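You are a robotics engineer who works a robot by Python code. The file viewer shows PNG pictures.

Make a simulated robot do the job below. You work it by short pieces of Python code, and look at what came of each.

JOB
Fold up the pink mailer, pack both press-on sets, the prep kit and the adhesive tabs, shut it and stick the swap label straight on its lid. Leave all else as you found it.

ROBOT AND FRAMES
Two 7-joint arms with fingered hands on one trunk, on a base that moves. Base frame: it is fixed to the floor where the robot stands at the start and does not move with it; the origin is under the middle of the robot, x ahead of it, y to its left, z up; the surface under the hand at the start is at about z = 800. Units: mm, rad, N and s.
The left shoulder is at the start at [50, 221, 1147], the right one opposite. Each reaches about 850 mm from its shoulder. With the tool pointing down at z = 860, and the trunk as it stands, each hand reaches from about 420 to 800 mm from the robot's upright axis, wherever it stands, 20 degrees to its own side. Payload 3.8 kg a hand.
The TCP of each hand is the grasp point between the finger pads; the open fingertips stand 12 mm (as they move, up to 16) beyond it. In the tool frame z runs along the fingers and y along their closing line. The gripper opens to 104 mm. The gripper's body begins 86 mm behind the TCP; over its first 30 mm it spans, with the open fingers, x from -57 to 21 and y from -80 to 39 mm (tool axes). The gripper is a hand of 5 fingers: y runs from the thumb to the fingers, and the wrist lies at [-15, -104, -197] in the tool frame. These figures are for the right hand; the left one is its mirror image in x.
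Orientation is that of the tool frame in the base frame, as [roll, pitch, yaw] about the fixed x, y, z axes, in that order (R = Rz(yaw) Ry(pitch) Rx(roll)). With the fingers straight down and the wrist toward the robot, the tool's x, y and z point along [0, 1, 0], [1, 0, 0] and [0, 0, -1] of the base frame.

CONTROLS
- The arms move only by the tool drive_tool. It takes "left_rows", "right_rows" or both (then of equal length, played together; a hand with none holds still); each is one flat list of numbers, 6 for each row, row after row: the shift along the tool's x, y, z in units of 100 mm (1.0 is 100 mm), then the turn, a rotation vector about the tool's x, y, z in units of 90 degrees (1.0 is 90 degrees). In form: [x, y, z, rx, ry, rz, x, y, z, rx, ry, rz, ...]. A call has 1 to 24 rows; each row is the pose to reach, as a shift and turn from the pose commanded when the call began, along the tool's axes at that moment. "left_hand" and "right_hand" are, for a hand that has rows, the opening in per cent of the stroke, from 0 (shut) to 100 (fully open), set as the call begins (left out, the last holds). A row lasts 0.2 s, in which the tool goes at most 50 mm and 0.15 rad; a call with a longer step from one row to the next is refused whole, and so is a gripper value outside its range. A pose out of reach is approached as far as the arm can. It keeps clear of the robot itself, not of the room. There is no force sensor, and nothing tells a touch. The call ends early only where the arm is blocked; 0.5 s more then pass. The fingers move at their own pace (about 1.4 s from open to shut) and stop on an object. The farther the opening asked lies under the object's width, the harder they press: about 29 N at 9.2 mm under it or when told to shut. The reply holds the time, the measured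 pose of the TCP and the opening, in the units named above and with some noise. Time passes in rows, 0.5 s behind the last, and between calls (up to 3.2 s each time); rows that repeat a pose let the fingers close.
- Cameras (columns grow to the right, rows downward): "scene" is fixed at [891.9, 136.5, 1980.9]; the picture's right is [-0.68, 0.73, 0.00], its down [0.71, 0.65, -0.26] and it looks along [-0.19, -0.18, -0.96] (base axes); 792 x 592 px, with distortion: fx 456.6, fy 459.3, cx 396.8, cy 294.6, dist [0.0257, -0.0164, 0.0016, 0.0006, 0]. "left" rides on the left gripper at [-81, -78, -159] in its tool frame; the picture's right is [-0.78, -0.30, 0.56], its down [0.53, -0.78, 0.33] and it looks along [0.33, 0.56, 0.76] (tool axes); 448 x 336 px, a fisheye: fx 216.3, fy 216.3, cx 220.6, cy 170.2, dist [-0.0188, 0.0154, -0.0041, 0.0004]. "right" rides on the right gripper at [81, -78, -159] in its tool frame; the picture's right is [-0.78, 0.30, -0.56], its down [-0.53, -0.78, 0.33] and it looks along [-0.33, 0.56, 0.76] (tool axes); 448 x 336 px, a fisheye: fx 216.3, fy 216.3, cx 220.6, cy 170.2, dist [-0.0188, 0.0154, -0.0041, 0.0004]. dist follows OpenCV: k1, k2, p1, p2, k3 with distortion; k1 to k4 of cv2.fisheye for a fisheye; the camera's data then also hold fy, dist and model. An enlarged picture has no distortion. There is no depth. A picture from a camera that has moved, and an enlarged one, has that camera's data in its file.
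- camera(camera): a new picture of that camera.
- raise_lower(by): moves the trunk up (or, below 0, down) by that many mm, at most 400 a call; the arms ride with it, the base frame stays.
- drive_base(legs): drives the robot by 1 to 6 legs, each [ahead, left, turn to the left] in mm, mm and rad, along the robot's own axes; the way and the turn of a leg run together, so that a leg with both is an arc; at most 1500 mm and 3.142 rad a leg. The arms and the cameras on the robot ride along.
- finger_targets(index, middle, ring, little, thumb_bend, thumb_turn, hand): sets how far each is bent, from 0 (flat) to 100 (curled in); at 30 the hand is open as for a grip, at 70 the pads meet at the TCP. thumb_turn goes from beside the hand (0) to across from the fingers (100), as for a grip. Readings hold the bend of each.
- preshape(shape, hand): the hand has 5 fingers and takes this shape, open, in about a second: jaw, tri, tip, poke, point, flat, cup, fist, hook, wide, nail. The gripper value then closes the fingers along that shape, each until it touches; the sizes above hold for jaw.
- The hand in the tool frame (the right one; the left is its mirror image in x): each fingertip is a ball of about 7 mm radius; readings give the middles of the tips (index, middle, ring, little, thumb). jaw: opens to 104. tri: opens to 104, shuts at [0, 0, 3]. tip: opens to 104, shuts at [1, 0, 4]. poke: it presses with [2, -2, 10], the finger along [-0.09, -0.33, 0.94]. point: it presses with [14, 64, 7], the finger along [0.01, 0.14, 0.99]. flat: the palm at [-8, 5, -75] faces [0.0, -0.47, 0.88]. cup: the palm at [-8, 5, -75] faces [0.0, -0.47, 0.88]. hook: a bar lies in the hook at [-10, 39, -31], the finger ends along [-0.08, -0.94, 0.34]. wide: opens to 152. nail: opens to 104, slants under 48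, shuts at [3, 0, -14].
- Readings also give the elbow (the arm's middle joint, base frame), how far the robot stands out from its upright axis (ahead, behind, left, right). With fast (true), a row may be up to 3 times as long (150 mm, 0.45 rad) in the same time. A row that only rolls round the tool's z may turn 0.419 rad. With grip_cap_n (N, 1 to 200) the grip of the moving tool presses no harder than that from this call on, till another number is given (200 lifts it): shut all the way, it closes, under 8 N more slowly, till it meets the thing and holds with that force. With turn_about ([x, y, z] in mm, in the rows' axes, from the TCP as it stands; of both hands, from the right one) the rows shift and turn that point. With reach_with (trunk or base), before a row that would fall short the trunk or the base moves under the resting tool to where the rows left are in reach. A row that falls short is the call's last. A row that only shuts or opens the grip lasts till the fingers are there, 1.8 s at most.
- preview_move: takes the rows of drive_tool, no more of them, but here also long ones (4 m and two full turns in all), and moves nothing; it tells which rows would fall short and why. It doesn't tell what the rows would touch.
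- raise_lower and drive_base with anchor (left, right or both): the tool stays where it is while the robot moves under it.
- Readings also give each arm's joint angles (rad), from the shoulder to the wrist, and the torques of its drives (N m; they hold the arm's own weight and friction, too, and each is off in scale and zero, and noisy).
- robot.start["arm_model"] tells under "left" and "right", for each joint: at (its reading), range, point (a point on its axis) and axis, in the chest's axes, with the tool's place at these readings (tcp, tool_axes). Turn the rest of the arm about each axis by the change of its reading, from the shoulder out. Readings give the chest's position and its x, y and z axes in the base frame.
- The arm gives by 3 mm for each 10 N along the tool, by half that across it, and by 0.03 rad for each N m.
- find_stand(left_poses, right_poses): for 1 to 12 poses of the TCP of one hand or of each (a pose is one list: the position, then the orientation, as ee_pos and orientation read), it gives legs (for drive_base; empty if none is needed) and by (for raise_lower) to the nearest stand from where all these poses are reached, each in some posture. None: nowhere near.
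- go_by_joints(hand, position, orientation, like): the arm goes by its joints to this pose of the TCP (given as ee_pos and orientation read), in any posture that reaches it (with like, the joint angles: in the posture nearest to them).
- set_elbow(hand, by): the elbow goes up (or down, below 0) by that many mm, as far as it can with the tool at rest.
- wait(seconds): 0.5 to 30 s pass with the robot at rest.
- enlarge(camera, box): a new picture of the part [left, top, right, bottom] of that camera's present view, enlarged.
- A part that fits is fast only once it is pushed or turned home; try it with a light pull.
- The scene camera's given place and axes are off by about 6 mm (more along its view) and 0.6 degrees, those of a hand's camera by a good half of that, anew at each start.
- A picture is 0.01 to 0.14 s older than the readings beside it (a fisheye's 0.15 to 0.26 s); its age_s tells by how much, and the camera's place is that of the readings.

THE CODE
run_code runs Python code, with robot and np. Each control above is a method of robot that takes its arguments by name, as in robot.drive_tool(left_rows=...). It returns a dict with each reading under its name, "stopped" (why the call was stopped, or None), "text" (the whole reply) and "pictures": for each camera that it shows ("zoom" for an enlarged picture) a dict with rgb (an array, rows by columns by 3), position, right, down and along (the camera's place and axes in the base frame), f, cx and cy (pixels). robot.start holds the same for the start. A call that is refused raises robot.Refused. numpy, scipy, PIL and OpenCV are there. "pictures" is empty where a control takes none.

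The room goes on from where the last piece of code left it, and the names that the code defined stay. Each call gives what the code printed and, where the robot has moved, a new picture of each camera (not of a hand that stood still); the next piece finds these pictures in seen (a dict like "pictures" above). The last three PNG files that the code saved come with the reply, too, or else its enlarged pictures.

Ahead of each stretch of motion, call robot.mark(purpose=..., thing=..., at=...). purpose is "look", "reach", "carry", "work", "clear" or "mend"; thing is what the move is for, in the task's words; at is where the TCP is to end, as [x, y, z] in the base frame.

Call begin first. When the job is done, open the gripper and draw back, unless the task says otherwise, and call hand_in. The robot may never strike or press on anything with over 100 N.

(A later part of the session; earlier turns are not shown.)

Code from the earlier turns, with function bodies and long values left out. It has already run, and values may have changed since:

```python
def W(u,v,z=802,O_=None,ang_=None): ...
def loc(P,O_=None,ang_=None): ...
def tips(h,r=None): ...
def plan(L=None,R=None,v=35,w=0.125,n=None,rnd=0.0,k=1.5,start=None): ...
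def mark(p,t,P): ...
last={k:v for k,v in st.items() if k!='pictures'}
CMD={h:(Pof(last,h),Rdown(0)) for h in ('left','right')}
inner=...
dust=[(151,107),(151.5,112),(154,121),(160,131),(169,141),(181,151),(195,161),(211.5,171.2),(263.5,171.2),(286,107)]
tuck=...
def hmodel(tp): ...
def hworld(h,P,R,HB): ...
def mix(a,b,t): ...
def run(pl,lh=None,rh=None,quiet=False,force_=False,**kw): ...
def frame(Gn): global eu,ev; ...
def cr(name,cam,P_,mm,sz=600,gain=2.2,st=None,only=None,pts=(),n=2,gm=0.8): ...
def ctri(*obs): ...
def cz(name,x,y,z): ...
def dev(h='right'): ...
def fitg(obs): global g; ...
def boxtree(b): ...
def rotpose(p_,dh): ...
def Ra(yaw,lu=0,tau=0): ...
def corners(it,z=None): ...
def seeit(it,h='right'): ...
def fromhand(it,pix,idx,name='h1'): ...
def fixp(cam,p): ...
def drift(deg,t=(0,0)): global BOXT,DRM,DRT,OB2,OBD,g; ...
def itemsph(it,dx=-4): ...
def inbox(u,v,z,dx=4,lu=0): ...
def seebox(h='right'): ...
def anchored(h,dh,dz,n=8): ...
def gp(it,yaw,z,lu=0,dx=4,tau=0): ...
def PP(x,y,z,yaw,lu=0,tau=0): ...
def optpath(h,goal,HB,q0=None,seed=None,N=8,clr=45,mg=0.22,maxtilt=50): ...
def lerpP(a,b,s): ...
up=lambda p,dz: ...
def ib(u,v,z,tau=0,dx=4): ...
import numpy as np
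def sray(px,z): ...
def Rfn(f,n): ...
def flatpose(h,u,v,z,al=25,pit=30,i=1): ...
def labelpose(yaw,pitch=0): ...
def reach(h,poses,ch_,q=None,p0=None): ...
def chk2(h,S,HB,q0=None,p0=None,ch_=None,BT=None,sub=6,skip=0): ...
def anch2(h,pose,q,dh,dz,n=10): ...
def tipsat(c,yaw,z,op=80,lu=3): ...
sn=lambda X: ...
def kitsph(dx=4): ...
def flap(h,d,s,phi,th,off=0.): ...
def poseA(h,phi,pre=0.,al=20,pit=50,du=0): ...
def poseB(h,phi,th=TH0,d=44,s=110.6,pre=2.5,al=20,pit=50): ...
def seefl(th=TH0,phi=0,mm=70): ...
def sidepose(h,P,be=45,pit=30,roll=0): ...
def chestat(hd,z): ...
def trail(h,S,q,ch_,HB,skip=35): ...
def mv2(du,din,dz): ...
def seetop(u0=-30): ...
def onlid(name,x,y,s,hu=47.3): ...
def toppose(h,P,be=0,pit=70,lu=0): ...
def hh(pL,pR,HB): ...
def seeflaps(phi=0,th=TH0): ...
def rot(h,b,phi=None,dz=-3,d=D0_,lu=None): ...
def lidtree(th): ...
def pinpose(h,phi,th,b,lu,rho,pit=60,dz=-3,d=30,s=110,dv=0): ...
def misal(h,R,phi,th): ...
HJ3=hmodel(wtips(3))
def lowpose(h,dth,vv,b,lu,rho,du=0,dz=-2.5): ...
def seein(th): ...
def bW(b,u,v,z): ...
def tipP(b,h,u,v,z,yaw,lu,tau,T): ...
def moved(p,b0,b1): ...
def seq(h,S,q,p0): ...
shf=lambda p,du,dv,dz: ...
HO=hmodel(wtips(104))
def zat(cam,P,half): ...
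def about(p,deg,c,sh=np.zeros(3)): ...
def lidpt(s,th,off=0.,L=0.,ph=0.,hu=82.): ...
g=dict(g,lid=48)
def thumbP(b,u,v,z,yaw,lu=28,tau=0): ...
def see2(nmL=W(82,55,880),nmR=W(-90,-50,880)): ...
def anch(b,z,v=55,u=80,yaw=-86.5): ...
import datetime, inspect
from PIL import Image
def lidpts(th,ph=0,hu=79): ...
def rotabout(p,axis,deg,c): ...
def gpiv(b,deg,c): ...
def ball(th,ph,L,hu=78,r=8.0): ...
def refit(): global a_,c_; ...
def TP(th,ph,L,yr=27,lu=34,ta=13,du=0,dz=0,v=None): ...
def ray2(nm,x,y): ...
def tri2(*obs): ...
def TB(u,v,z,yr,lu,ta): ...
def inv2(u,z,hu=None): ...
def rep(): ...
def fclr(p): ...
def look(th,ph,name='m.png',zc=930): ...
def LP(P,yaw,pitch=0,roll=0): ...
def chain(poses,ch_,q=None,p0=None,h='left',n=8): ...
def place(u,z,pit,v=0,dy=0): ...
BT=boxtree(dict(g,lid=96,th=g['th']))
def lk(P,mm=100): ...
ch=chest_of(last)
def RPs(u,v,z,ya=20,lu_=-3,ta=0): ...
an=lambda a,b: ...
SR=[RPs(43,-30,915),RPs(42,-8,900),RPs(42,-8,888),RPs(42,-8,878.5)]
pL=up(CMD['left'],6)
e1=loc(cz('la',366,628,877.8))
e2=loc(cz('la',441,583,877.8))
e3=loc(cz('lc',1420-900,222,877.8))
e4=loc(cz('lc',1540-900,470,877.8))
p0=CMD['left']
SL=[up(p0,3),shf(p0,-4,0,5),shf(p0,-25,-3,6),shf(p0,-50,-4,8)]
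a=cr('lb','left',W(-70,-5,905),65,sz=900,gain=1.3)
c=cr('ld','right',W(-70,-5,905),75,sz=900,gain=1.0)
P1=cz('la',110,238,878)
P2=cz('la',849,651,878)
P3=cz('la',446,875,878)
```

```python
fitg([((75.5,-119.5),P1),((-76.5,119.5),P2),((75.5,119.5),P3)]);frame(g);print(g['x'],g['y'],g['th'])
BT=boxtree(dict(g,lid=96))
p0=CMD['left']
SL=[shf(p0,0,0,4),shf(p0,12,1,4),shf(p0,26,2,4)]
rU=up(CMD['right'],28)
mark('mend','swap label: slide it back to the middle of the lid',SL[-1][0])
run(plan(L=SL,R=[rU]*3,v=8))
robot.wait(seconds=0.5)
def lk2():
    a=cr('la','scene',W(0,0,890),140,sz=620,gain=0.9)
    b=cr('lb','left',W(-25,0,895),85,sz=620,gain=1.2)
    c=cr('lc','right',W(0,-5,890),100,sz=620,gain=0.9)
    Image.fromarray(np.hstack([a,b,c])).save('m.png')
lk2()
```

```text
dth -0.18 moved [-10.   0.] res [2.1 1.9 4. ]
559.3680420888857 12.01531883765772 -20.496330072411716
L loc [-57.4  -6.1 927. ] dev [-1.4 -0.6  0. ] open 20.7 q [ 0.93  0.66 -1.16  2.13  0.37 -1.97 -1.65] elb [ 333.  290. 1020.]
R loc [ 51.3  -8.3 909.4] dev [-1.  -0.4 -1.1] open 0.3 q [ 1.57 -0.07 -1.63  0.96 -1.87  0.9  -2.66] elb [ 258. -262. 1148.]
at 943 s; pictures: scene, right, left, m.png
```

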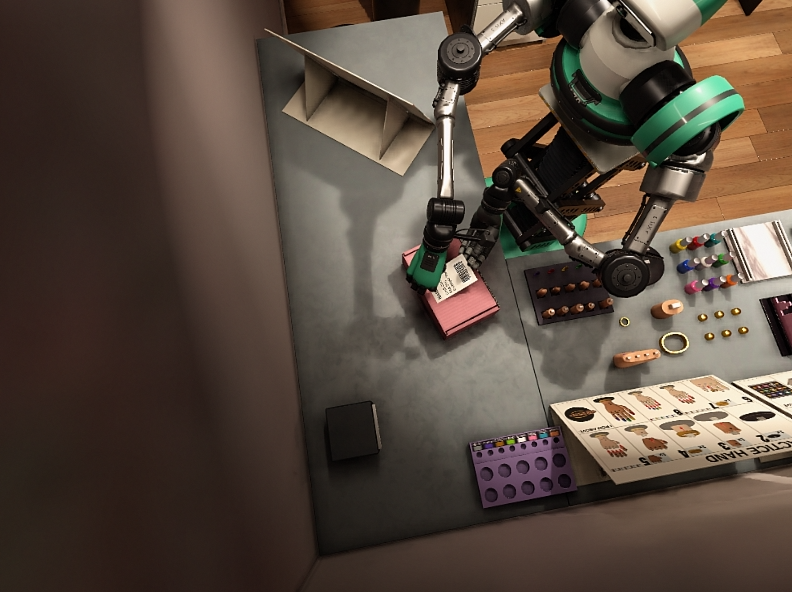

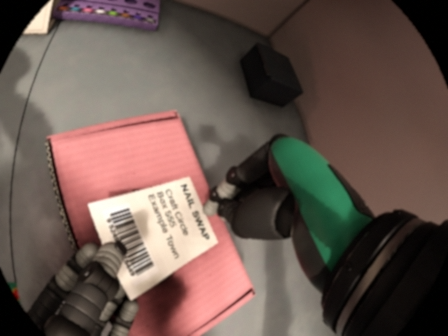

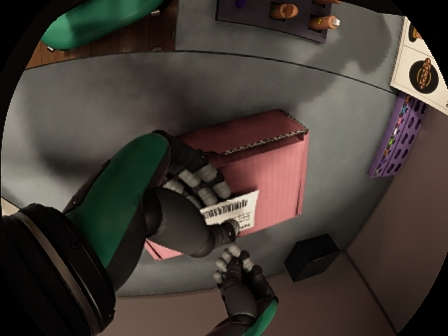

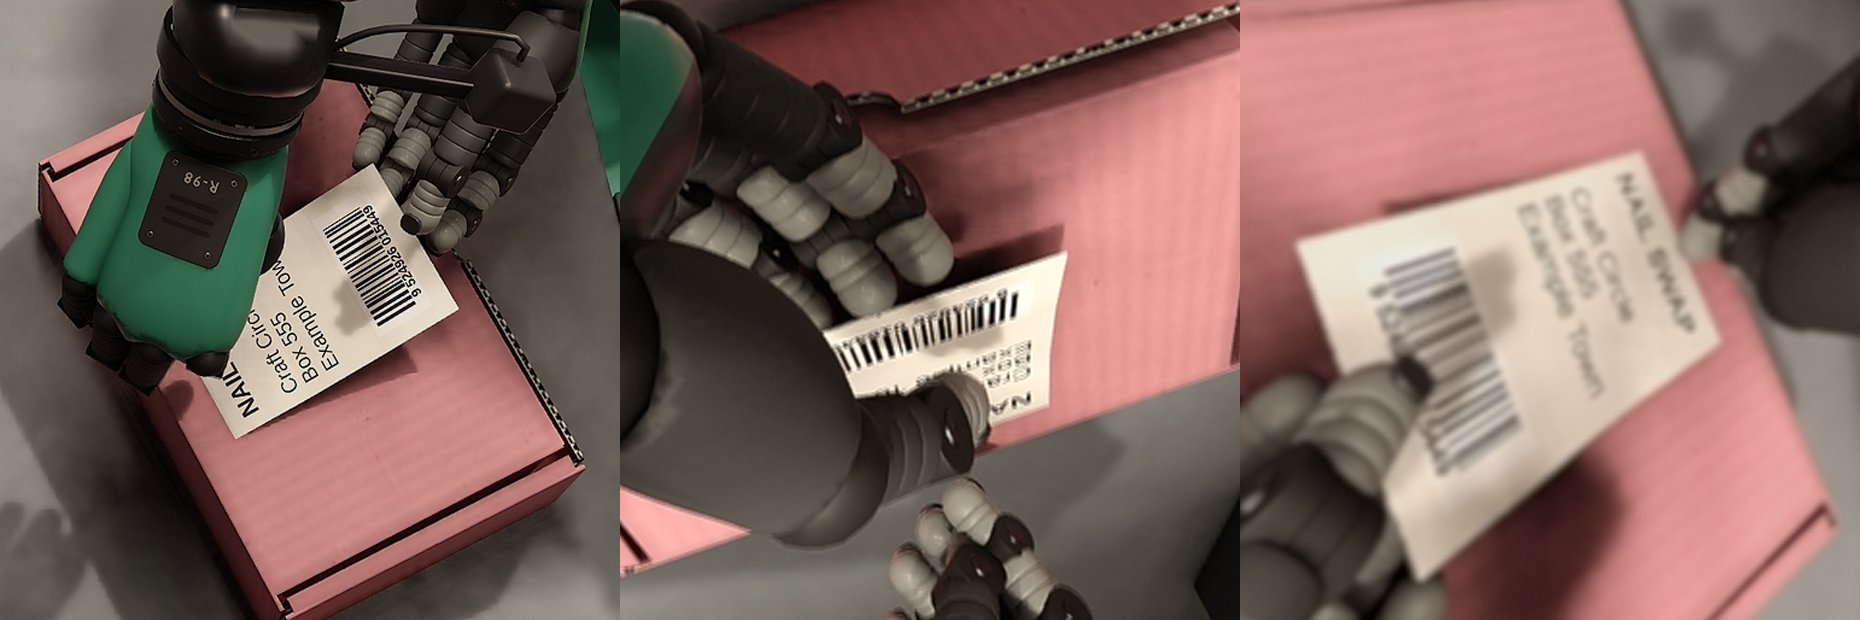

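```python
FLs=loc(cz('la',236,439,878));FLr=loc(cz('lc',1641-1240,152,878));FRr=loc(cz('lc',1720-1240,345,878));FLl=loc(cz('lb',1049-620,407,878))
NRp,e1=ctri(('la',373,164),('lc',1420-1240,580));NLp,e2=ctri(('la',458,309),('lc',1297-1240,240),('lb',1067-620,252))
NRp,NLp=loc(NRp),loc(NLp)
print(np.round([FLs,FLr,FLl,FRr,NRp,NLp],1),e1,e2)
print('label',an(NLp,FLs),an(NLp,FLr),an(NRp,FRr),an(FRr,FLr)-90,an(NRp,NLp)-90)
lid={k:loc(cz('la',x,y,877.5)) for k,(x,y) in {'fl':(562,447),'rl':(283,596),'rr':(52,180),'h1':(170,393)}.items()}
print({k:np.round(v_,1) for k,v_ in lid.items()},an(lid['fl'],lid['rl']),an(lid['rr'],lid['rl'])-90)
hA=loc(cz('lc',1622-1240,0,877.5));hB=loc(cz('lc',1830-1240,503,877.5));print(hA,hB,an(hB,hA)-90)
```

```text
[[ 55.5  35.3 878. ]
 [ 55.1  33.5 878. ]
 [ 58.2  33.8 878. ]
 [ 54.5 -42.5 878. ]
 [-50.9 -41.7 916.8]
 [-51.7  33.5 915. ]] [0.7, 0.7] [0.9, 0.5, 0.6]
label 0.9659092355761747 -0.01852893749626499 -0.4539434555739144 -0.41278283923730896 0.5952295484132435
{'fl': array([-72.7, 104.4, 877.5]), 'rl': array([ 70.7, 107.3, 877.5]), 'rr': array([  72.7, -111.3,  877.5]), 'h1': array([ 71.8,   3. , 877.5])} 1.1687769692970658 0.5261796646477706
[ 74.04  95.31 877.5 ] [  71.57 -111.95  877.5 ] -0.682283892107364
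at 943 s; pictures: none, as the robot has not moved
```

```python
SR=[RPs(31,-6,899),RPs(30,-6,887),RPs(30,-6,876.5)]
mark('work','swap label: press its far end onto the lid',SR[-1][0])
print(hh(CMD['left'],SR[-1],HJ3))
run(plan(R=SR,v=10,w=0.06),quiet=True)
p0=CMD['left']
SL=[shf(p0,-14,-1,0),shf(p0,-32,-2,0)]
mark('clear','swap label',SL[-1][0])
run(plan(L=SL,v=7))
robot.wait(seconds=0.5)
lk2()
```

```text
37.72126612028288
L loc [-88.6  -7.9 928.7] dev [-0.6 -0.5  1.7] open 20.8 q [ 0.96  0.7  -1.23  2.24  0.4  -2.01 -1.56] elb [ 337.  300. 1030.]
R loc [ 31.4  -4.6 888.3] dev [1.2 1.4 7.8] open 0.3 q [ 1.54 -0.04 -1.67  1.06 -1.94  0.87 -2.54] elb [ 257. -272. 1137.]
at 948 s; pictures: scene, right, left, m.png
```

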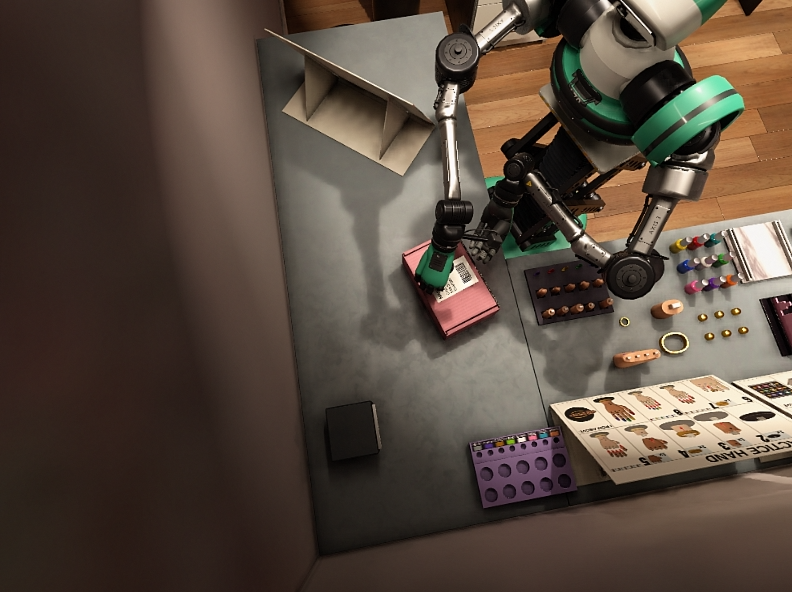

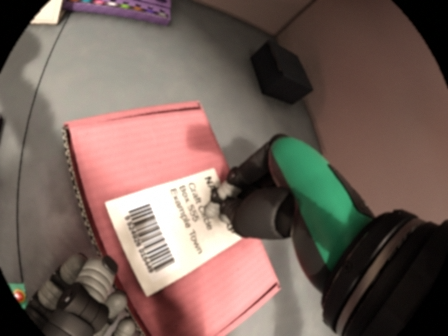

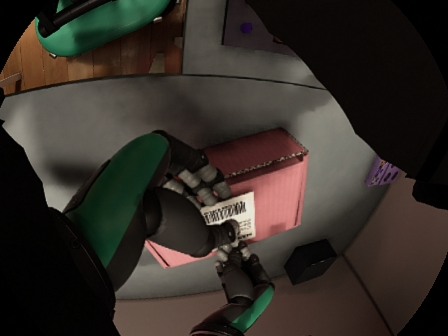

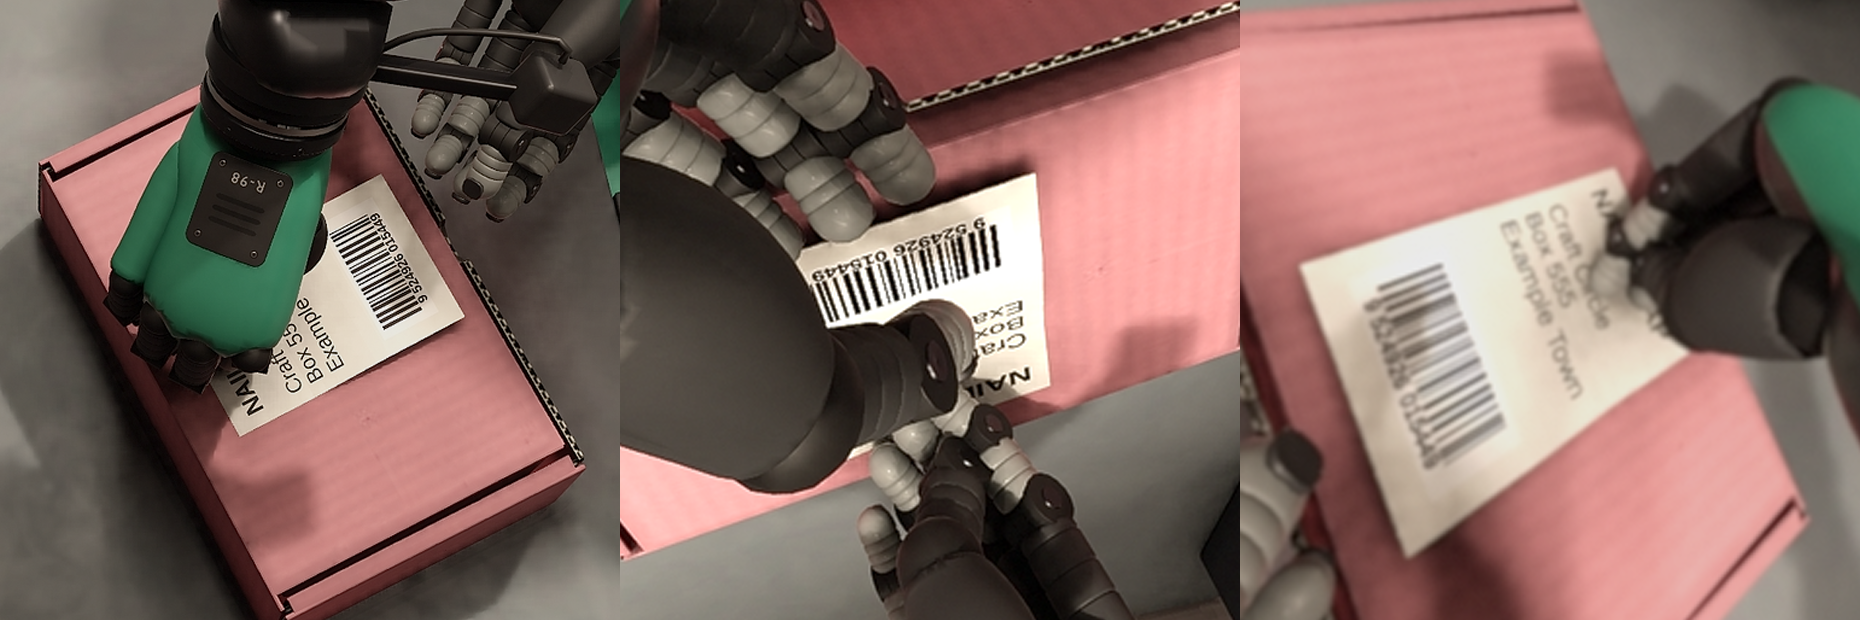

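```python
p0=CMD['left']
fin=LP([560,235,1000],-5,28)
SL=[shf(p0,-2,45,14),(np.array([505,150,970.]),mix(p0,fin,0.5)[1]),fin]
chk2('left',SL,HO,BT=BT)
pp=p0;o=[]
for a_ in SL:
    o+=[round(hh(mix(pp,a_,t),CMD['right'],HJ3)) for t in (0.25,0.5,0.75,1)];pp=a_
print(o)
PR=[(-4,-16),(-4,13),(-43,13),(-43,-19),(33,-20),(33,15)]
chk2('right',[RPs(u,v,880) for u,v in PR],HJ3,BT=BT)
print([round(hh(fin,RPs(u,v,890),HJ3)) for u,v in PR])
if min(o)>8:
    mark('clear','swap label',fin[0])
    run(plan(L=SL,v=32,w=0.1),lh=70)
```

```text
left e0 m0.01 s243/222 b32/-7 d399 | e0 m0.08 s234/274 b51/2 d389 | e0 m0.10 s243/213 b91/35 d368 [ 0.94  1.64 -0.84  2.22  1.27 -1.25 -2.26] elb [ 210.  472. 1194.]
[57, 53, 49, 47, 47, 47, 48, 53, 60, 74, 94, 118]
right e0 m0.37 s47/217 b50/-6 d286 | e0 m0.34 s50/222 b53/-4 d296 | e0 m0.35 s52/244 b53/-4 d301 | e0 m0.41 s48/212 b53/-4 d331 | e0 m0.40 s45/212 b53/-4 d288 | e0 m0.26 s50/227 b53/-4 d265 [ 1.53 -0.14 -1.68  0.93 -1.91  0.86 -2.59] elb [ 259. -243. 1137.]
[115, 87, 82, 114, 131, 100]
L loc [-77.8 208.  999.5] dev [-0.3 -1.1 -0.5] open 73.3 q [ 0.92  1.64 -0.82  2.22  1.28 -1.25 -2.26] elb [ 209.  473. 1193.]
R loc [ 31.4  -4.5 888.2] dev [1.2 1.5 7.7] open 0.3 q [ 1.54 -0.04 -1.67  1.06 -1.94  0.87 -2.54] elb [ 257. -272. 1137.]
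at 951 s; pictures: scene, left
```

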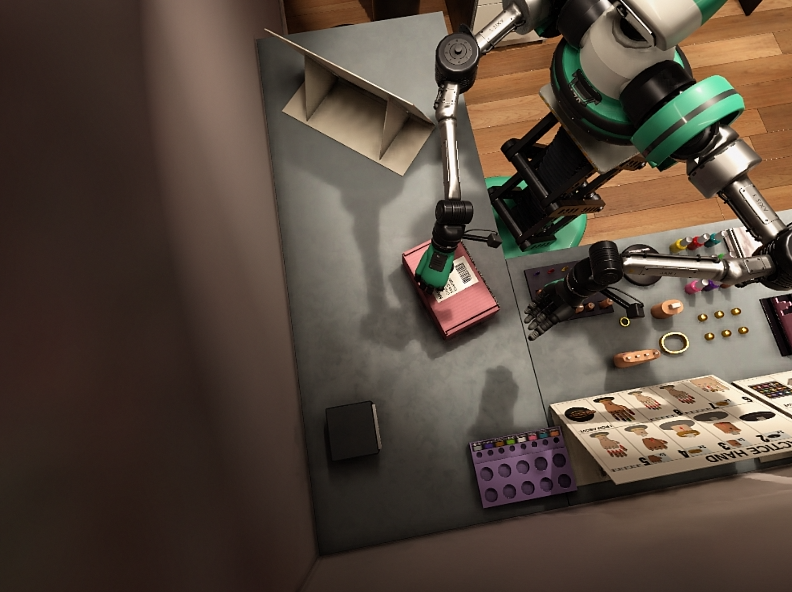

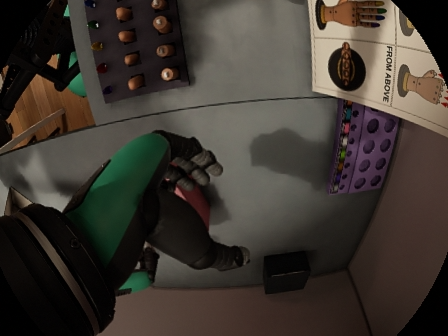

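```python
def press(u,v,z=874.5,zt=899):
    pc=loc(CMD['right'][0]+CMD['right'][1]@np.array([0,0,4.]))
    mark('work','swap label: press it down on the lid',RPs(u,v,z)[0])
    run(plan(R=[RPs(pc[0],pc[1],zt-5),RPs((pc[0]+u)/2,(pc[1]+v)/2,zt+1),RPs(u,v,zt-4),RPs(u,v,z)],v=13,w=0.06),quiet=True)
    print(u,v,dev('right'),np.round(loc(tips('right')[0])),last['stopped'])
press(-5,-5); press(-43,-5)
robot.wait(seconds=0.5)
def lk3():
    a=cr('la','scene',W(0,0,880),150,sz=900,gain=0.9)
    c=cr('lc','right',W(-10,-5,880),125,sz=900,gain=0.9)
    Image.fromarray(np.hstack([a,c])).save('m.png')
lk3()
```

```text
-5 -5 [-0.6 -0.2 12.1] [-12.  -3. 890.] None
-43 -5 [ 3.   0.8 14. ] [-47.  -2. 892.] None
at 955 s; pictures: scene, right, m.png
```

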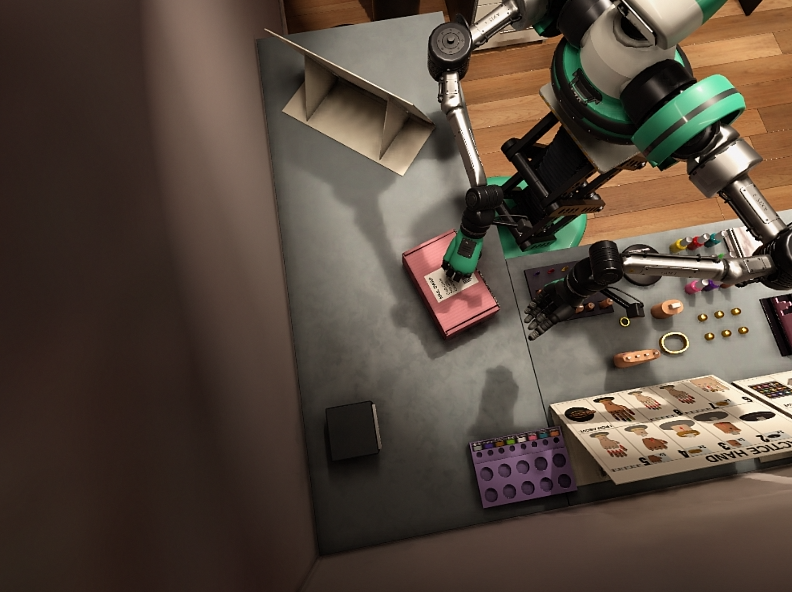

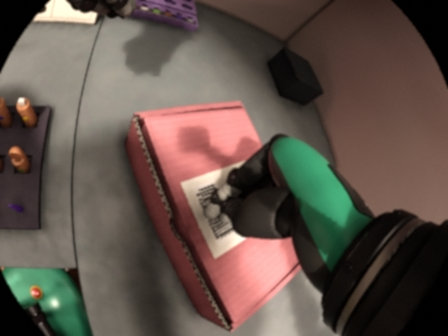

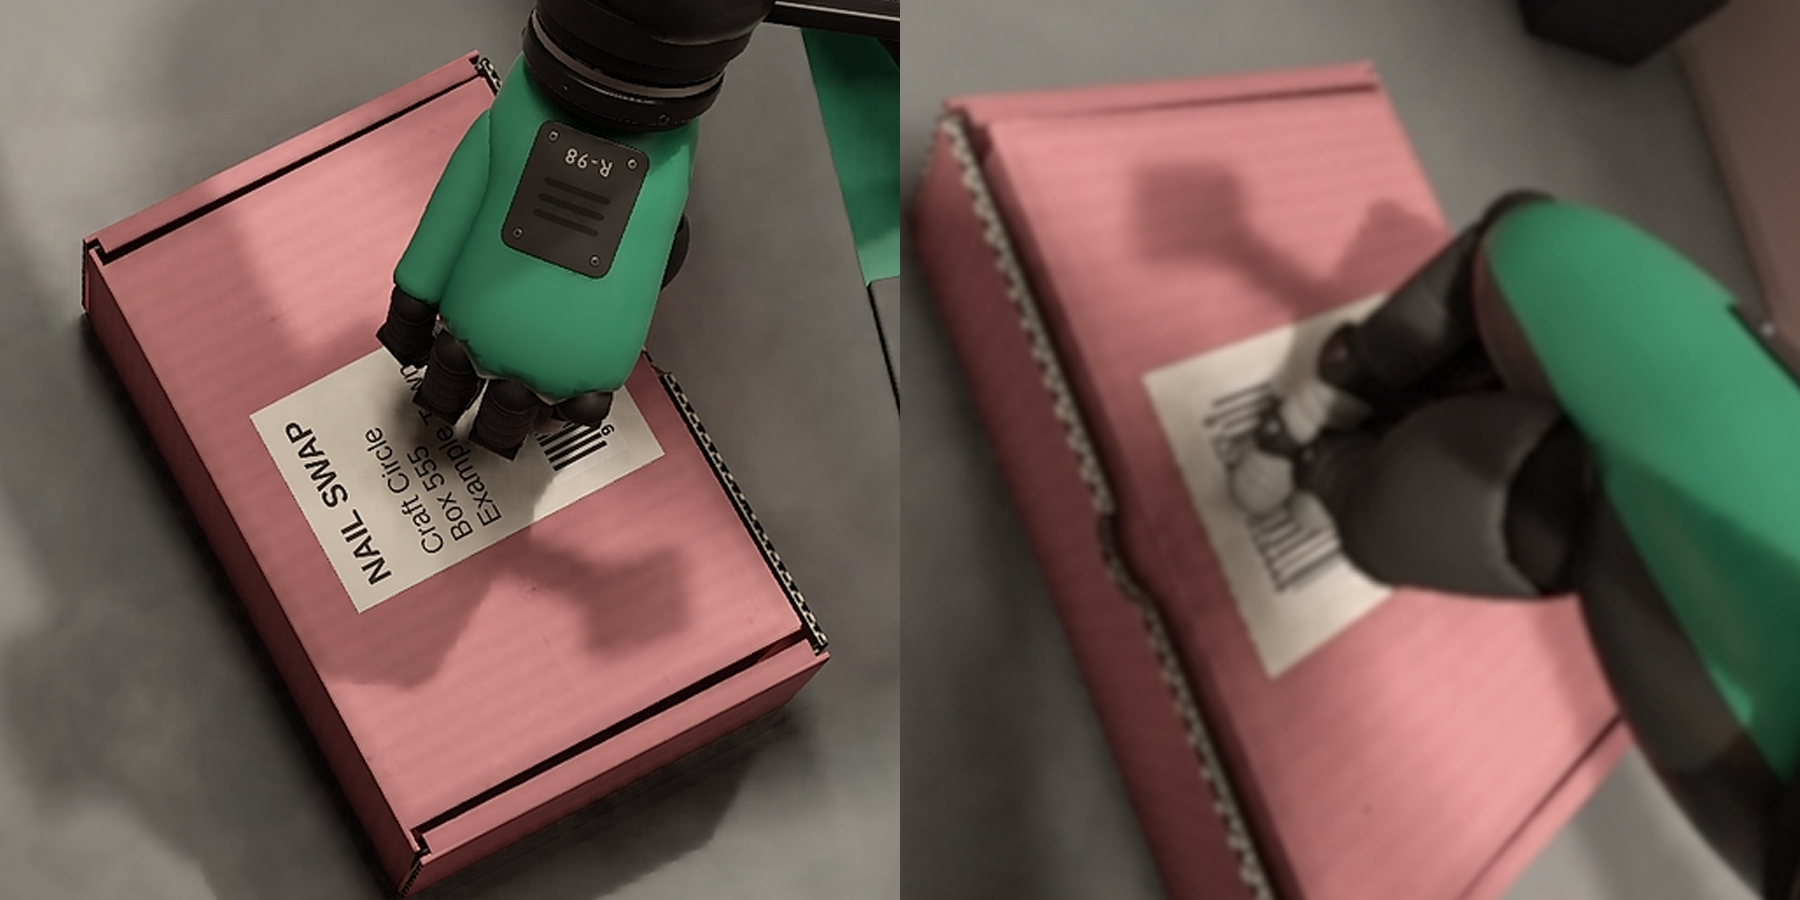

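```python
print(np.round([loc(t) for t in tips('right')],1),last['right_fingertips'],last['right_bend'])
for nm,o in {'lid FL':(('la',803,624),('lc',992-900,122)),'ridge FL':(('la',830,656),('lc',948-900,98)),'label NL':(('la',665,454),('lc',1141-900,377)),'ridge RL':(('la',425,866),('lc',1373-900,60)),'lid RL':(('la',415,829),('lc',1378-900,85))}.items():
    P_,e_=ctri(*o);print(nm,np.round(loc(P_),1),e_)
c_=[loc(cz('la',x,y,878)) for x,y in [(250,415),(359,613),(665,454)]];print(np.round(c_,1),an(c_[2],c_[1]),an(c_[0],c_[1])-90)
l_=[loc(cz('la',x,y,878)) for x,y in [(103,262),(415,829),(803,624),(478,75)]];print(np.round(l_,1),an(l_[2],l_[1]),an(l_[0],l_[1])-90,an(l_[3],l_[0]))
chk2('right',[RPs(-3,-22,900,ya=g['th']+4,lu_=0),RPs(-3,20,880,ya=g['th']+4,lu_=0)],HO,BT=BT)
```

```text
[[-46.5  -2.3 891.8]
 [-32.4 -12.1 892.1]
 [-18.6 -23.  890.5]
 [ -7.4 -32.1 902.7]
 [-27.6   3.8 896.9]] [[5.8, -3.8, 1.0], [-10.8, 0.5, 0.0], [-28.1, 3.9, 0.8], [-41.8, 6.2, -12.0], [-1.7, 14.4, -4.9]] [73.0, 72.0, 71.0, 71.0, 75.0, 100.0]
lid FL [-72.1 103.7 883.6] [1.4, 1.4]
ridge FL [-76.9 116.  875.5] [1.5, 1.5]
label NL [-61.3  33.2 883.4] [1.0, 1.0]
ridge RL [ 74.  116.8 875.8] [1.6, 1.6]
lid RL [ 70.7 105.7 876.1] [0.5, 0.5]
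[[ 53.  -41.2 878. ]
 [ 52.9  35.  878. ]
 [-63.3  33.  878. ]] 0.978330185104579 0.09691902789384699
[[  71.9 -111.3  878. ]
 [  70.8  106.4  878. ]
 [ -74.8  104.   878. ]
 [ -73.2 -113.6  878. ]] 0.9245344193537544 0.30223670286002857 0.9068086053862049
right e0 m0.32 s53/229 b52/-5 d305 | e0 m0.15 s60/268 b54/-3 d277 [ 1.53 -0.26 -1.72  1.04 -2.29  1.26 -1.7 ] elb [ 259. -208. 1138.]
at 955 s; pictures: none, as the robot has not moved
```

```python
a=cr('a','right',W(-70,108,878),32,sz=460,gain=1.1)
b=cr('b','right',W(-70,-110,878),32,sz=460,gain=1.1)
c=cr('c','scene',W(-66,108,878),32,sz=460,gain=1.2)
d=cr('d','scene',W(-66,-110,878),32,sz=460,gain=1.2)
e=cr('e','left',W(0,110,870),100,sz=920,gain=1.6)
Image.fromarray(np.hstack([np.vstack([np.hstack([a,b]),np.hstack([c,d])]),e])).save('m.png')
```

```text
at 955 s; pictures: m.png
```

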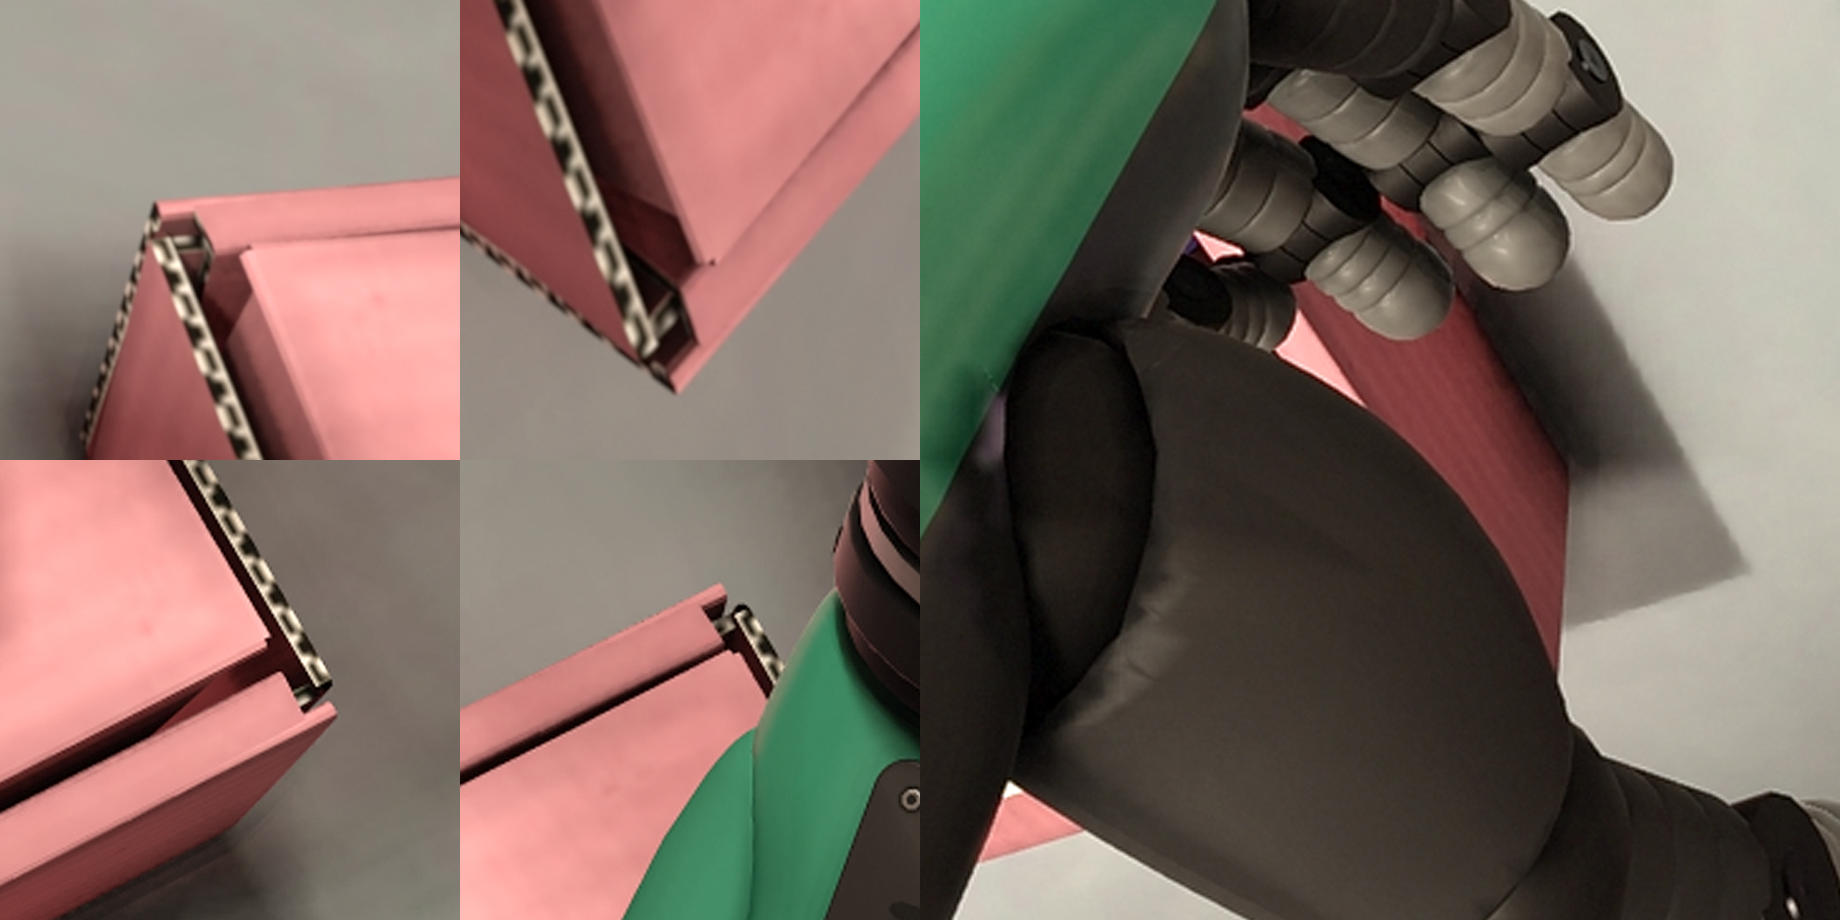

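```python
for nm,o in {'lid FL':(('c',268,640-460),('a',244,251)),'ridge in FL':(('c',284,672-460),('a',213,254)),'ridge out FL':(('c',335,712-460),('a',158,203)),'F top L':(('c',325,686-460),('a',158,246)),
 'lid FR':(('d',734-460,648-460),('b',706-460,264)),'ridge in FR':(('d',722-460,641-460),('b',680-460,288)),'ridge out FR':(('d',722-460,585-460),('b',677-460,392)),'F top R':(('d',741-460,608-460),('b',648-460,352))}.items():
    P_,e_=ctri(*o);print(nm,np.round(loc(P_),1),e_)
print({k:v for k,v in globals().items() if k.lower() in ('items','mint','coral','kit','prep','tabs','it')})
```

```text
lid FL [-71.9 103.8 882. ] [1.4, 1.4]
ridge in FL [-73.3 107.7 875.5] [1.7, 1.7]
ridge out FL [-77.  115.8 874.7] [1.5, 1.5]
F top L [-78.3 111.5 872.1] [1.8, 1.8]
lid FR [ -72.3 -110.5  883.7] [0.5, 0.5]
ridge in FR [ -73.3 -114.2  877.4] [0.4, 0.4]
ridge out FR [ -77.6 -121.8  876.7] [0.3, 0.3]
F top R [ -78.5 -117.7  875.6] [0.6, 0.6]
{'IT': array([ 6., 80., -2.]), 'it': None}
at 955 s; pictures: none, as the robot has not moved
```

```python
import os,glob,time
fs=sorted(glob.glob('*.png'),key=os.path.getmtime)
print(os.getcwd(),len(fs))
named=[f for f in fs if not f[0].isdigit()]
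print([(f,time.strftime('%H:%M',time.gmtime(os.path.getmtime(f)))) for f in named[-40:]])
num=[f for f in fs if f[0].isdigit()]
print(len(num),[(f,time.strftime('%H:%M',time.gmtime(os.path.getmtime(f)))) for f in num[::max(1,len(num)//25)]])
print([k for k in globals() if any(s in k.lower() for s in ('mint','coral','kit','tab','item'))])
```

```text
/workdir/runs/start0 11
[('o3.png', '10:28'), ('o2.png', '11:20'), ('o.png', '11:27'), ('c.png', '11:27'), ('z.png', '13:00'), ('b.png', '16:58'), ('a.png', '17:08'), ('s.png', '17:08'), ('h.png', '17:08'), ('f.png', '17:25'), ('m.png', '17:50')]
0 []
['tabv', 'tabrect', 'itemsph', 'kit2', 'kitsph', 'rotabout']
at 955 s; pictures: none, as the robot has not moved
```

```python
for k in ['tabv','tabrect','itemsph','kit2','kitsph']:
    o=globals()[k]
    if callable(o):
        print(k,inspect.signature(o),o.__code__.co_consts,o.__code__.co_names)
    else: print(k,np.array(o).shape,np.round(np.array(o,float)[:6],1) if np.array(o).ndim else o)
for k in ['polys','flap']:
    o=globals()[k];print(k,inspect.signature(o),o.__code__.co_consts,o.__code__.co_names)
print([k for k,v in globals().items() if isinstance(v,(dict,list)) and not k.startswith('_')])
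```

```text
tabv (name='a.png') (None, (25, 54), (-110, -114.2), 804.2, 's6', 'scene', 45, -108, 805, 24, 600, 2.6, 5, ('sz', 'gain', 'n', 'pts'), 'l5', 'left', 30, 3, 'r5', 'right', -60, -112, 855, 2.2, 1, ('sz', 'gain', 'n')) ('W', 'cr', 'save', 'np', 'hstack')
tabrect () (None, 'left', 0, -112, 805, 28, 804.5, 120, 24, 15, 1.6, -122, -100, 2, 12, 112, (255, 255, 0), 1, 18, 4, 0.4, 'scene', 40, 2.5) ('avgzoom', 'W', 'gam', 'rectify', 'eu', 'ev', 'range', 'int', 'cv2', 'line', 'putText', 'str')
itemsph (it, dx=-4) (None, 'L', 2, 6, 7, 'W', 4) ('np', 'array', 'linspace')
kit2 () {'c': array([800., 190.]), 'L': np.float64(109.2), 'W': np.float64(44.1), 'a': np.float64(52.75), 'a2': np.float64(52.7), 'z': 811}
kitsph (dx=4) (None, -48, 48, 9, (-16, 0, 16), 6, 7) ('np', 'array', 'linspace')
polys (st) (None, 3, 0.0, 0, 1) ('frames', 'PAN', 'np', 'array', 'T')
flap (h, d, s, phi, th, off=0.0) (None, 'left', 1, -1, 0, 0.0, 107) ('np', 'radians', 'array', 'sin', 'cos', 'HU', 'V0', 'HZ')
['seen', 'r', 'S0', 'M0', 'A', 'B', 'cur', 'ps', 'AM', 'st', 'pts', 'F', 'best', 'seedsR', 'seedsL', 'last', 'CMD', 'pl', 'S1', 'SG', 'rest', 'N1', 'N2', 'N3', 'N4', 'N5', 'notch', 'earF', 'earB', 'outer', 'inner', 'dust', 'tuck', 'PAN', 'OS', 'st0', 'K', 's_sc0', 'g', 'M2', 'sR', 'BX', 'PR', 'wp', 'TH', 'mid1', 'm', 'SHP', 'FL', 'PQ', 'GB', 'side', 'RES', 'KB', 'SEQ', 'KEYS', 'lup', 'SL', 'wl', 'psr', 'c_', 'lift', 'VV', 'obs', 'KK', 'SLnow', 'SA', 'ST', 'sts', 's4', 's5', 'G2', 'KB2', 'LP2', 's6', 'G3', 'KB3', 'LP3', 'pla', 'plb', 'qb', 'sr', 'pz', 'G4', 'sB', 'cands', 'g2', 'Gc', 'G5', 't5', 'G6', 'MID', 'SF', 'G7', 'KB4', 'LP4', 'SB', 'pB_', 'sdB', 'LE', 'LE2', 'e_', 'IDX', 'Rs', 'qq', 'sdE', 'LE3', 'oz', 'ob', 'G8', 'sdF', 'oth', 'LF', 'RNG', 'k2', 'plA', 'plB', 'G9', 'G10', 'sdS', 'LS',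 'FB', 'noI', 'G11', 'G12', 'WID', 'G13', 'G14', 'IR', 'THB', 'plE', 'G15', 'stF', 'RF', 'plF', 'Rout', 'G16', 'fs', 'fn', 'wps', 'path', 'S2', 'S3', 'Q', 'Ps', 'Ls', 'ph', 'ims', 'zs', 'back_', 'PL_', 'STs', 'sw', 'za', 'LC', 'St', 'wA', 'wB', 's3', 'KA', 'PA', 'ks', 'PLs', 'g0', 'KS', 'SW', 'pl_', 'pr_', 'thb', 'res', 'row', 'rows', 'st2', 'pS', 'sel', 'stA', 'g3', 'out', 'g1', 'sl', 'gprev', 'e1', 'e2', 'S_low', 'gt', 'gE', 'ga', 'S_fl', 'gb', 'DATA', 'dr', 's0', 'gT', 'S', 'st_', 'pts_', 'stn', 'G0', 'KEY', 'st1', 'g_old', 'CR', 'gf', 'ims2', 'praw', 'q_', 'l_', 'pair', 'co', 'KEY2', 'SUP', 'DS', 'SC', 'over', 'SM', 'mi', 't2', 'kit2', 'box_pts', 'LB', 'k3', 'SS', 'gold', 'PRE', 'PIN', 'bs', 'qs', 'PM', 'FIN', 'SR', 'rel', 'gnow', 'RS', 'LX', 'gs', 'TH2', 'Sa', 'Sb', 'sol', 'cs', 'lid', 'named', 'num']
at 955 s; pictures: none, as the robot has not moved
```

View /workdir/runs/start0/z.png

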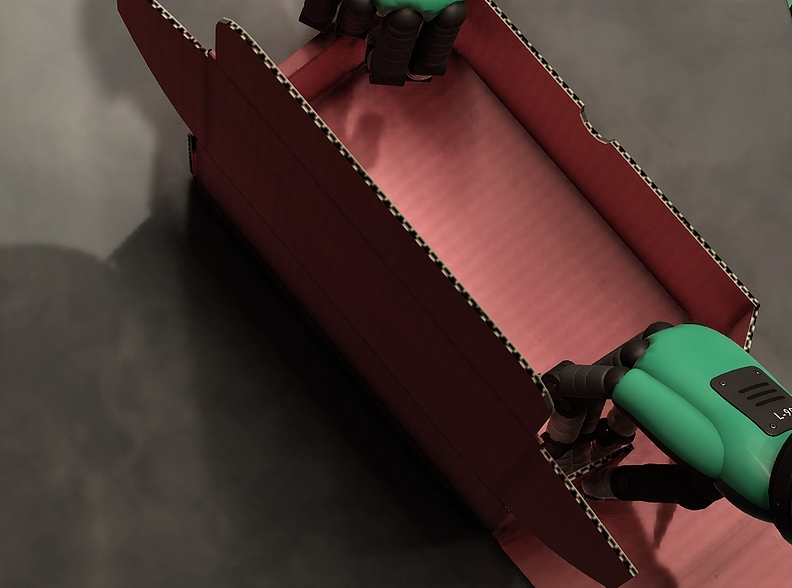

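```python
print('dust',np.round(dust,1).tolist());print('tuck',np.round(tuck,1).tolist());print('inner',np.round(inner,1).tolist())
for k in ['mi','co','CR','SM','SC']:
    o=globals()[k]; print(k,str(o)[:400])
```

```text
dust [[151.0, 107.0], [151.5, 112.0], [154.0, 121.0], [160.0, 131.0], [169.0, 141.0], [181.0, 151.0], [195.0, 161.0], [211.5, 171.2], [263.5, 171.2], [286.0, 107.0]]
tuck [[293.0, 102.8], [342.0, 102.8], [351.0, 100.0], [357.5, 93.5], [360.0, 85.0], [360.0, -85.0], [357.5, -93.5], [351.0, -100.0], [342.0, -102.8], [293.0, -102.8]]
inner [[-71.7, 198.5], [-69.0, 270.0], [-53.5, 270.0], [-51.5, 273.3], [-27.5, 273.3], [-25.5, 270.0], [25.5, 270.0], [27.5, 273.3], [51.5, 273.3], [53.5, 270.0], [69.0, 270.0], [71.7, 198.5]]
mi {'c': array([  62.23, -668.94]), 'L': np.float64(95.7), 'W': np.float64(57.4), 'a': np.float64(136.3939964571947), 'a2': np.float64(136.3), 'z': 811}
co {'c': array([ 667.55, -428.29]), 'L': np.float64(95.6), 'W': np.float64(57.5), 'a': np.float64(57.52335398144781), 'a2': np.float64(57.4), 'z': 811}
CR {'r1': ({'position': array([421.1, -59.2, 957. ]), 'right': array([ 0.51, -0.37,  0.78]), 'down': array([-0.19, -0.93, -0.32]), 'along': array([ 0.84,  0.01, -0.54]), 'f': 360.2, 'cx': 262.3, 'cy': 136.2, 'age_s': 0.236, 'rgb': array([[[112. , 102. ,  93.5],
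        [110.5, 102. ,  93. ],
        [110.5, 101. ,  92. ],
        ...,
        [189. , 102. ,  99. ],
        [188.5, 102.5,  99.5],
    
SM [(array([ 520.46, -157.17, 1036.5 ]), array([[ 0.61,  0.79, -0.06],
       [ 0.79, -0.59,  0.18],
       [ 0.1 , -0.16, -0.98]])), (array([ 506.64, -254.54, 1098.04]), array([[ 0.82,  0.58, -0.04],
       [ 0.55, -0.75,  0.36],
       [ 0.18, -0.32, -0.93]])), (array([ 471.7 , -354.21, 1146.89]), array([[ 0.93,  0.35,  0.07],
       [ 0.27, -0.83,  0.5 ],
       [ 0.23, -0.44, -0.87]])), (array([ 
SC [(array([ 669.69, -424.92,  883.  ]), array([[ 0.54,  0.84,  0.  ],
       [ 0.84, -0.54,  0.  ],
       [ 0.  ,  0.  , -1.  ]])), (array([ 610., -375.,  965.]), array([[ 0.5 ,  0.86,  0.06],
       [ 0.87, -0.5 , -0.03],
       [ 0.  ,  0.07, -1.  ]])), (array([ 520., -220.,  985.]), array([[ 0.37,  0.92,  0.06],
       [ 0.93, -0.37, -0.03],
       [ 0.  ,  0.07, -1.  ]])), (array([544.61, -66.9
at 955 s; pictures: none, as the robot has not moved
```

View /workdir/runs/start0/b.png

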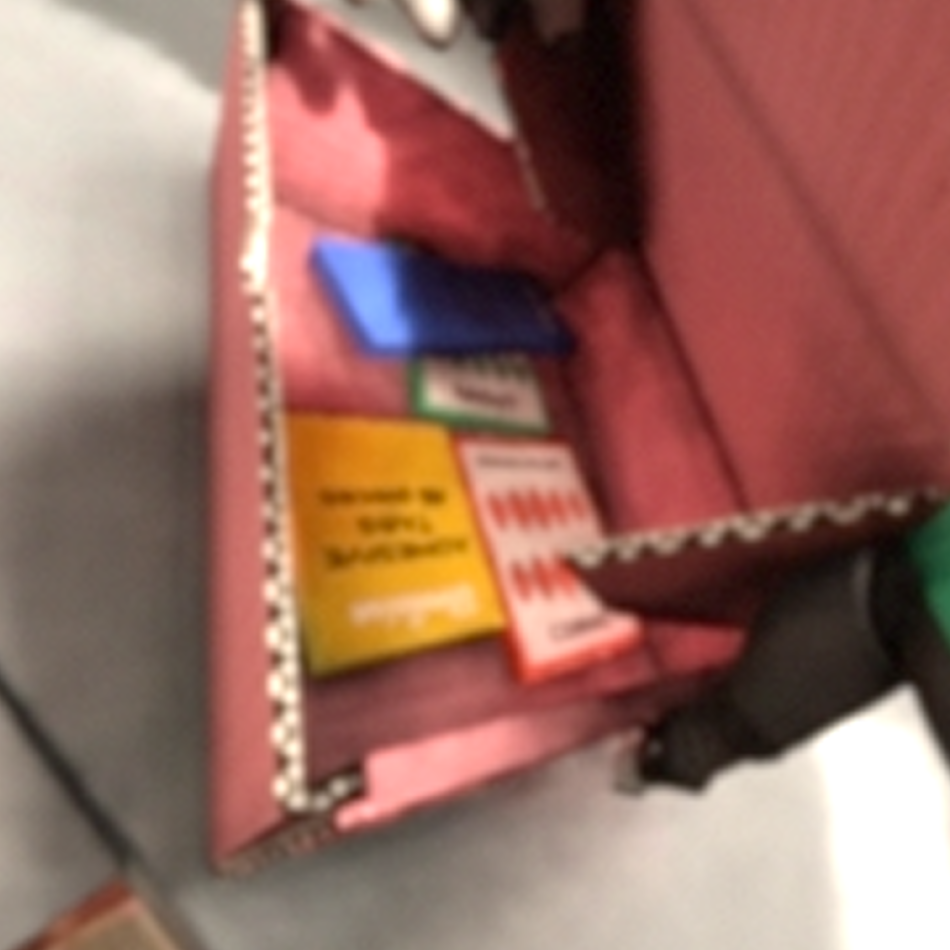

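```python
HB0=hmodel(np.array([[6,7,4],[-11,7,4],[-27,8,0],[-42,10,-12],[0,-8,3.]]))
def TAP(u,v,z,ya=5,tl=22):
    p=RPs(u,v,z,ya=ya,lu_=0); c=p[0]+p[1]@np.array([0,0,4.]); return rotabout(p,W(1,0,0)-W(0,0,0),tl,c)
for ya,tl in [(5,22),(-10,22),(-10,15),(20,15)]:
    p=TAP(-5,-140,835,ya,tl); Hh=hworld('right',p[0],p[1],HJ3); Hh=np.array([loc(x) for x in np.array(Hh)[:,:3]]); rr=np.array(HJ3)[:,3]
    m=Hh[:,2]-rr<878; k=np.argmax(np.where(m,Hh[:,1]+rr,-1e9)); print(ya,tl,'z axis v',round(loc(p[0]+p[1][:,2]*100)[1]-loc(p[0])[1]),'lead',np.round(Hh[k]),round(Hh[k,1]+rr[k],1),'low',round((Hh[:,2]-rr).min()))
    chk2('right',[RPs(-43,-5,905),mix(RPs(-25,-110,915),TAP(-25,-110,915,ya,tl),0.5),TAP(-5,-195,880,ya,tl),TAP(-5,-205,835,ya,tl),TAP(-5,-110,835,ya,tl)],HJ3,BT=BT)
```

```text
5 22 z axis v 37 lead [   1. -131.  839.] -123.7 low 824
right e0 m0.45 s53/226 b53/-3 d338 | e0 m0.54 s34/93 b80/22 d351 | e0 m0.50 s-11/-5 b81/23 d409 | e0 m0.40 s-17/-4 b94/60 d455 | e0 m0.30 s-15/19 b12/-7 d388 [ 1.26  0.52 -1.61  1.68 -2.56  0.65 -1.87] elb [ 166. -411. 1075.]
-10 22 z axis v 37 lead [   3. -133.  838.] -125.4 low 822
right e0 m0.45 s53/226 b53/-3 d338 | e0 m0.54 s37/103 b79/22 d351 | e0 m0.39 s12/11 b81/22 d411 | e0 m0.29 s-3/11 b96/62 d461 | e0 m0.25 s-3/29 b12/-6 d394 [ 1.3   0.47 -1.64  1.69 -2.62  0.85 -1.57] elb [ 178. -401. 1080.]
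-10 15 z axis v 26 lead [   3. -133.  837.] -125.2 low 825
right e0 m0.45 s53/226 b53/-3 d338 | e0 m0.53 s40/115 b80/22 d351 | e0 m0.43 s14/28 b81/22 d409 | e0 m0.33 s1/28 b88/62 d458 | e0 m0.31 s7/45 b10/-7 d389 [ 1.37  0.4  -1.69  1.66 -2.55  0.96 -1.6 ] elb [ 196. -387. 1095.]
20 15 z axis v 26 lead [   5. -130.  873.] -121.2 low 827
right e0 m0.45 s53/226 b53/-3 d338 | e0 m0.54 s36/99 b80/23 d351 | e0 m0.55 s-19/2 b80/22 d405 | e0 m0.54 s-21/5 b84/59 d446 | e0 m0.55 s-23/27 b9/-8 d380 [ 1.35  0.49 -1.67  1.62 -2.31  0.57 -2.29] elb [ 178. -408. 1092.]
at 955 s; pictures: none, as the robot has not moved
```

```python
for cz_ in (1181,1240):
  ch_=ch if cz_==1181 else chestat(-0.313,cz_)
  for ya,tl,lu_ in [(-20,0,0),(-20,6,0),(-30,0,0),(-20,0,10)]:
    def TAP(u,v,z):
        p=RPs(u,v,z,ya=ya,lu_=lu_); c=p[0]+p[1]@np.array([0,0,4.]); return rotabout(p,W(1,0,0)-W(0,0,0),tl,c)
    p=TAP(-5,-140,848); Hh=hworld('right',p[0],p[1],HJ3); Hh=np.array([loc(x) for x in np.array(Hh)[:,:3]]); rr=np.array(HJ3)[:,3]
    m=Hh[:,2]-rr<878; k=np.argmax(np.where(m,Hh[:,1]+rr,-1e9)); print(cz_,ya,tl,lu_,'lead',np.round(Hh[k]),round(Hh[k,1]+rr[k],1),end=' ')
    chk2('right',[RPs(-43,-5,905),TAP(-10,-150,905),TAP(-5,-195,848),TAP(-5,-110,848)],HJ3,BT=BT,ch_=ch_)
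```

```text
1181 -20 0 0 lead [  15. -132.  882.] -122.8 right e0 m0.45 s52/226 b53/-3 d338 | e0 m0.52 s45/143 b75/18 d353 | e0 m0.44 s27/97 b68/29 d423 | e0 m0.44 s20/111 b20/-8 d378 [ 1.52  0.18 -1.78  1.54 -2.39  1.3  -1.54] elb [ 237. -334. 1130.]
1181 -20 6 0 lead [  15. -135.  883.] -126.4 right e0 m0.45 s52/226 b53/-3 d338 | e0 m0.52 s41/122 b74/17 d353 | e0 m0.40 s19/78 b74/30 d429 | e0 m0.41 s18/92 b20/-7 d384 [ 1.48  0.25 -1.75  1.6  -2.44  1.22 -1.5 ] elb [ 227. -353. 1122.]
1181 -30 0 0 lead [ -28. -134.  875.] -124.0 right e0 m0.45 s52/226 b53/-3 d338 | e0 m0.52 s44/162 b75/18 d353 | e0 m0.46 s26/116 b69/31 d426 | e0 m0.46 s20/130 b19/-8 d381 [ 1.51  0.12 -1.77  1.48 -2.37  1.41 -1.4 ] elb [ 243. -317. 1129.]
1181 -20 0 10 lead [   9. -132.  885.] -122.8 right e0 m0.45 s52/226 b53/-3 d338 | e0 m0.33 s45/149 b75/19 d354 | e0 m0.20 s36/109 b68/30 d433 | e0 m0.20 s25/122 b19/-7 d390 [ 1.49  0.19 -1.82  1.63 -2.62  1.36 -1.4 ] elb [ 235. -335. 1122.]
1240 -20 0 0 lead [  15. -132.  882.] -122.8 right e0 m0.40 s80/226 b53/-3 d338 | e0 m0.47 s68/143 b75/18 d353 | e0 m0.37 s39/97 b68/29 d423 | e0 m0.37 s42/111 b20/-8 d378 [ 1.37  0.12 -1.82  1.37 -2.46  1.18 -1.55] elb [ 222. -313. 1158.]
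1240 -20 6 0 lead [  15. -135.  883.] -126.4 right e0 m0.40 s80/226 b53/-3 d338 | e0 m0.43 s64/122 b74/17 d353 | e0 m0.33 s31/78 b74/30 d429 | e0 m0.33 s35/92 b20/-7 d384 [ 1.34  0.2  -1.79  1.44 -2.5   1.11 -1.5 ] elb [ 212. -332. 1151.]
1240 -30 0 0 lead [ -28. -134.  875.] -124.0 right e0 m0.40 s80/226 b53/-3 d338 | e0 m0.47 s66/162 b75/18 d353 | e0 m0.38 s43/116 b69/31 d426 | e0 m0.39 s43/130 b19/-8 d381 [ 1.36  0.06 -1.82  1.32 -2.44  1.29 -1.41] elb [ 226. -296. 1156.]
1240 -20 0 10 lead [   9. -132.  885.] -122.8 right e0 m0.40 s80/226 b53/-3 d338 | e0 m0.23 s66/149 b75/19 d354 | e0 m0.11 s51/109 b68/30 d433 | e0 m0.12 s46/122 b19/-7 d390 [ 1.34  0.14 -1.86  1.46 -2.7   1.25 -1.39] elb [ 217. -315. 1148.]
at 955 s; pictures: none, as the robot has not moved
```

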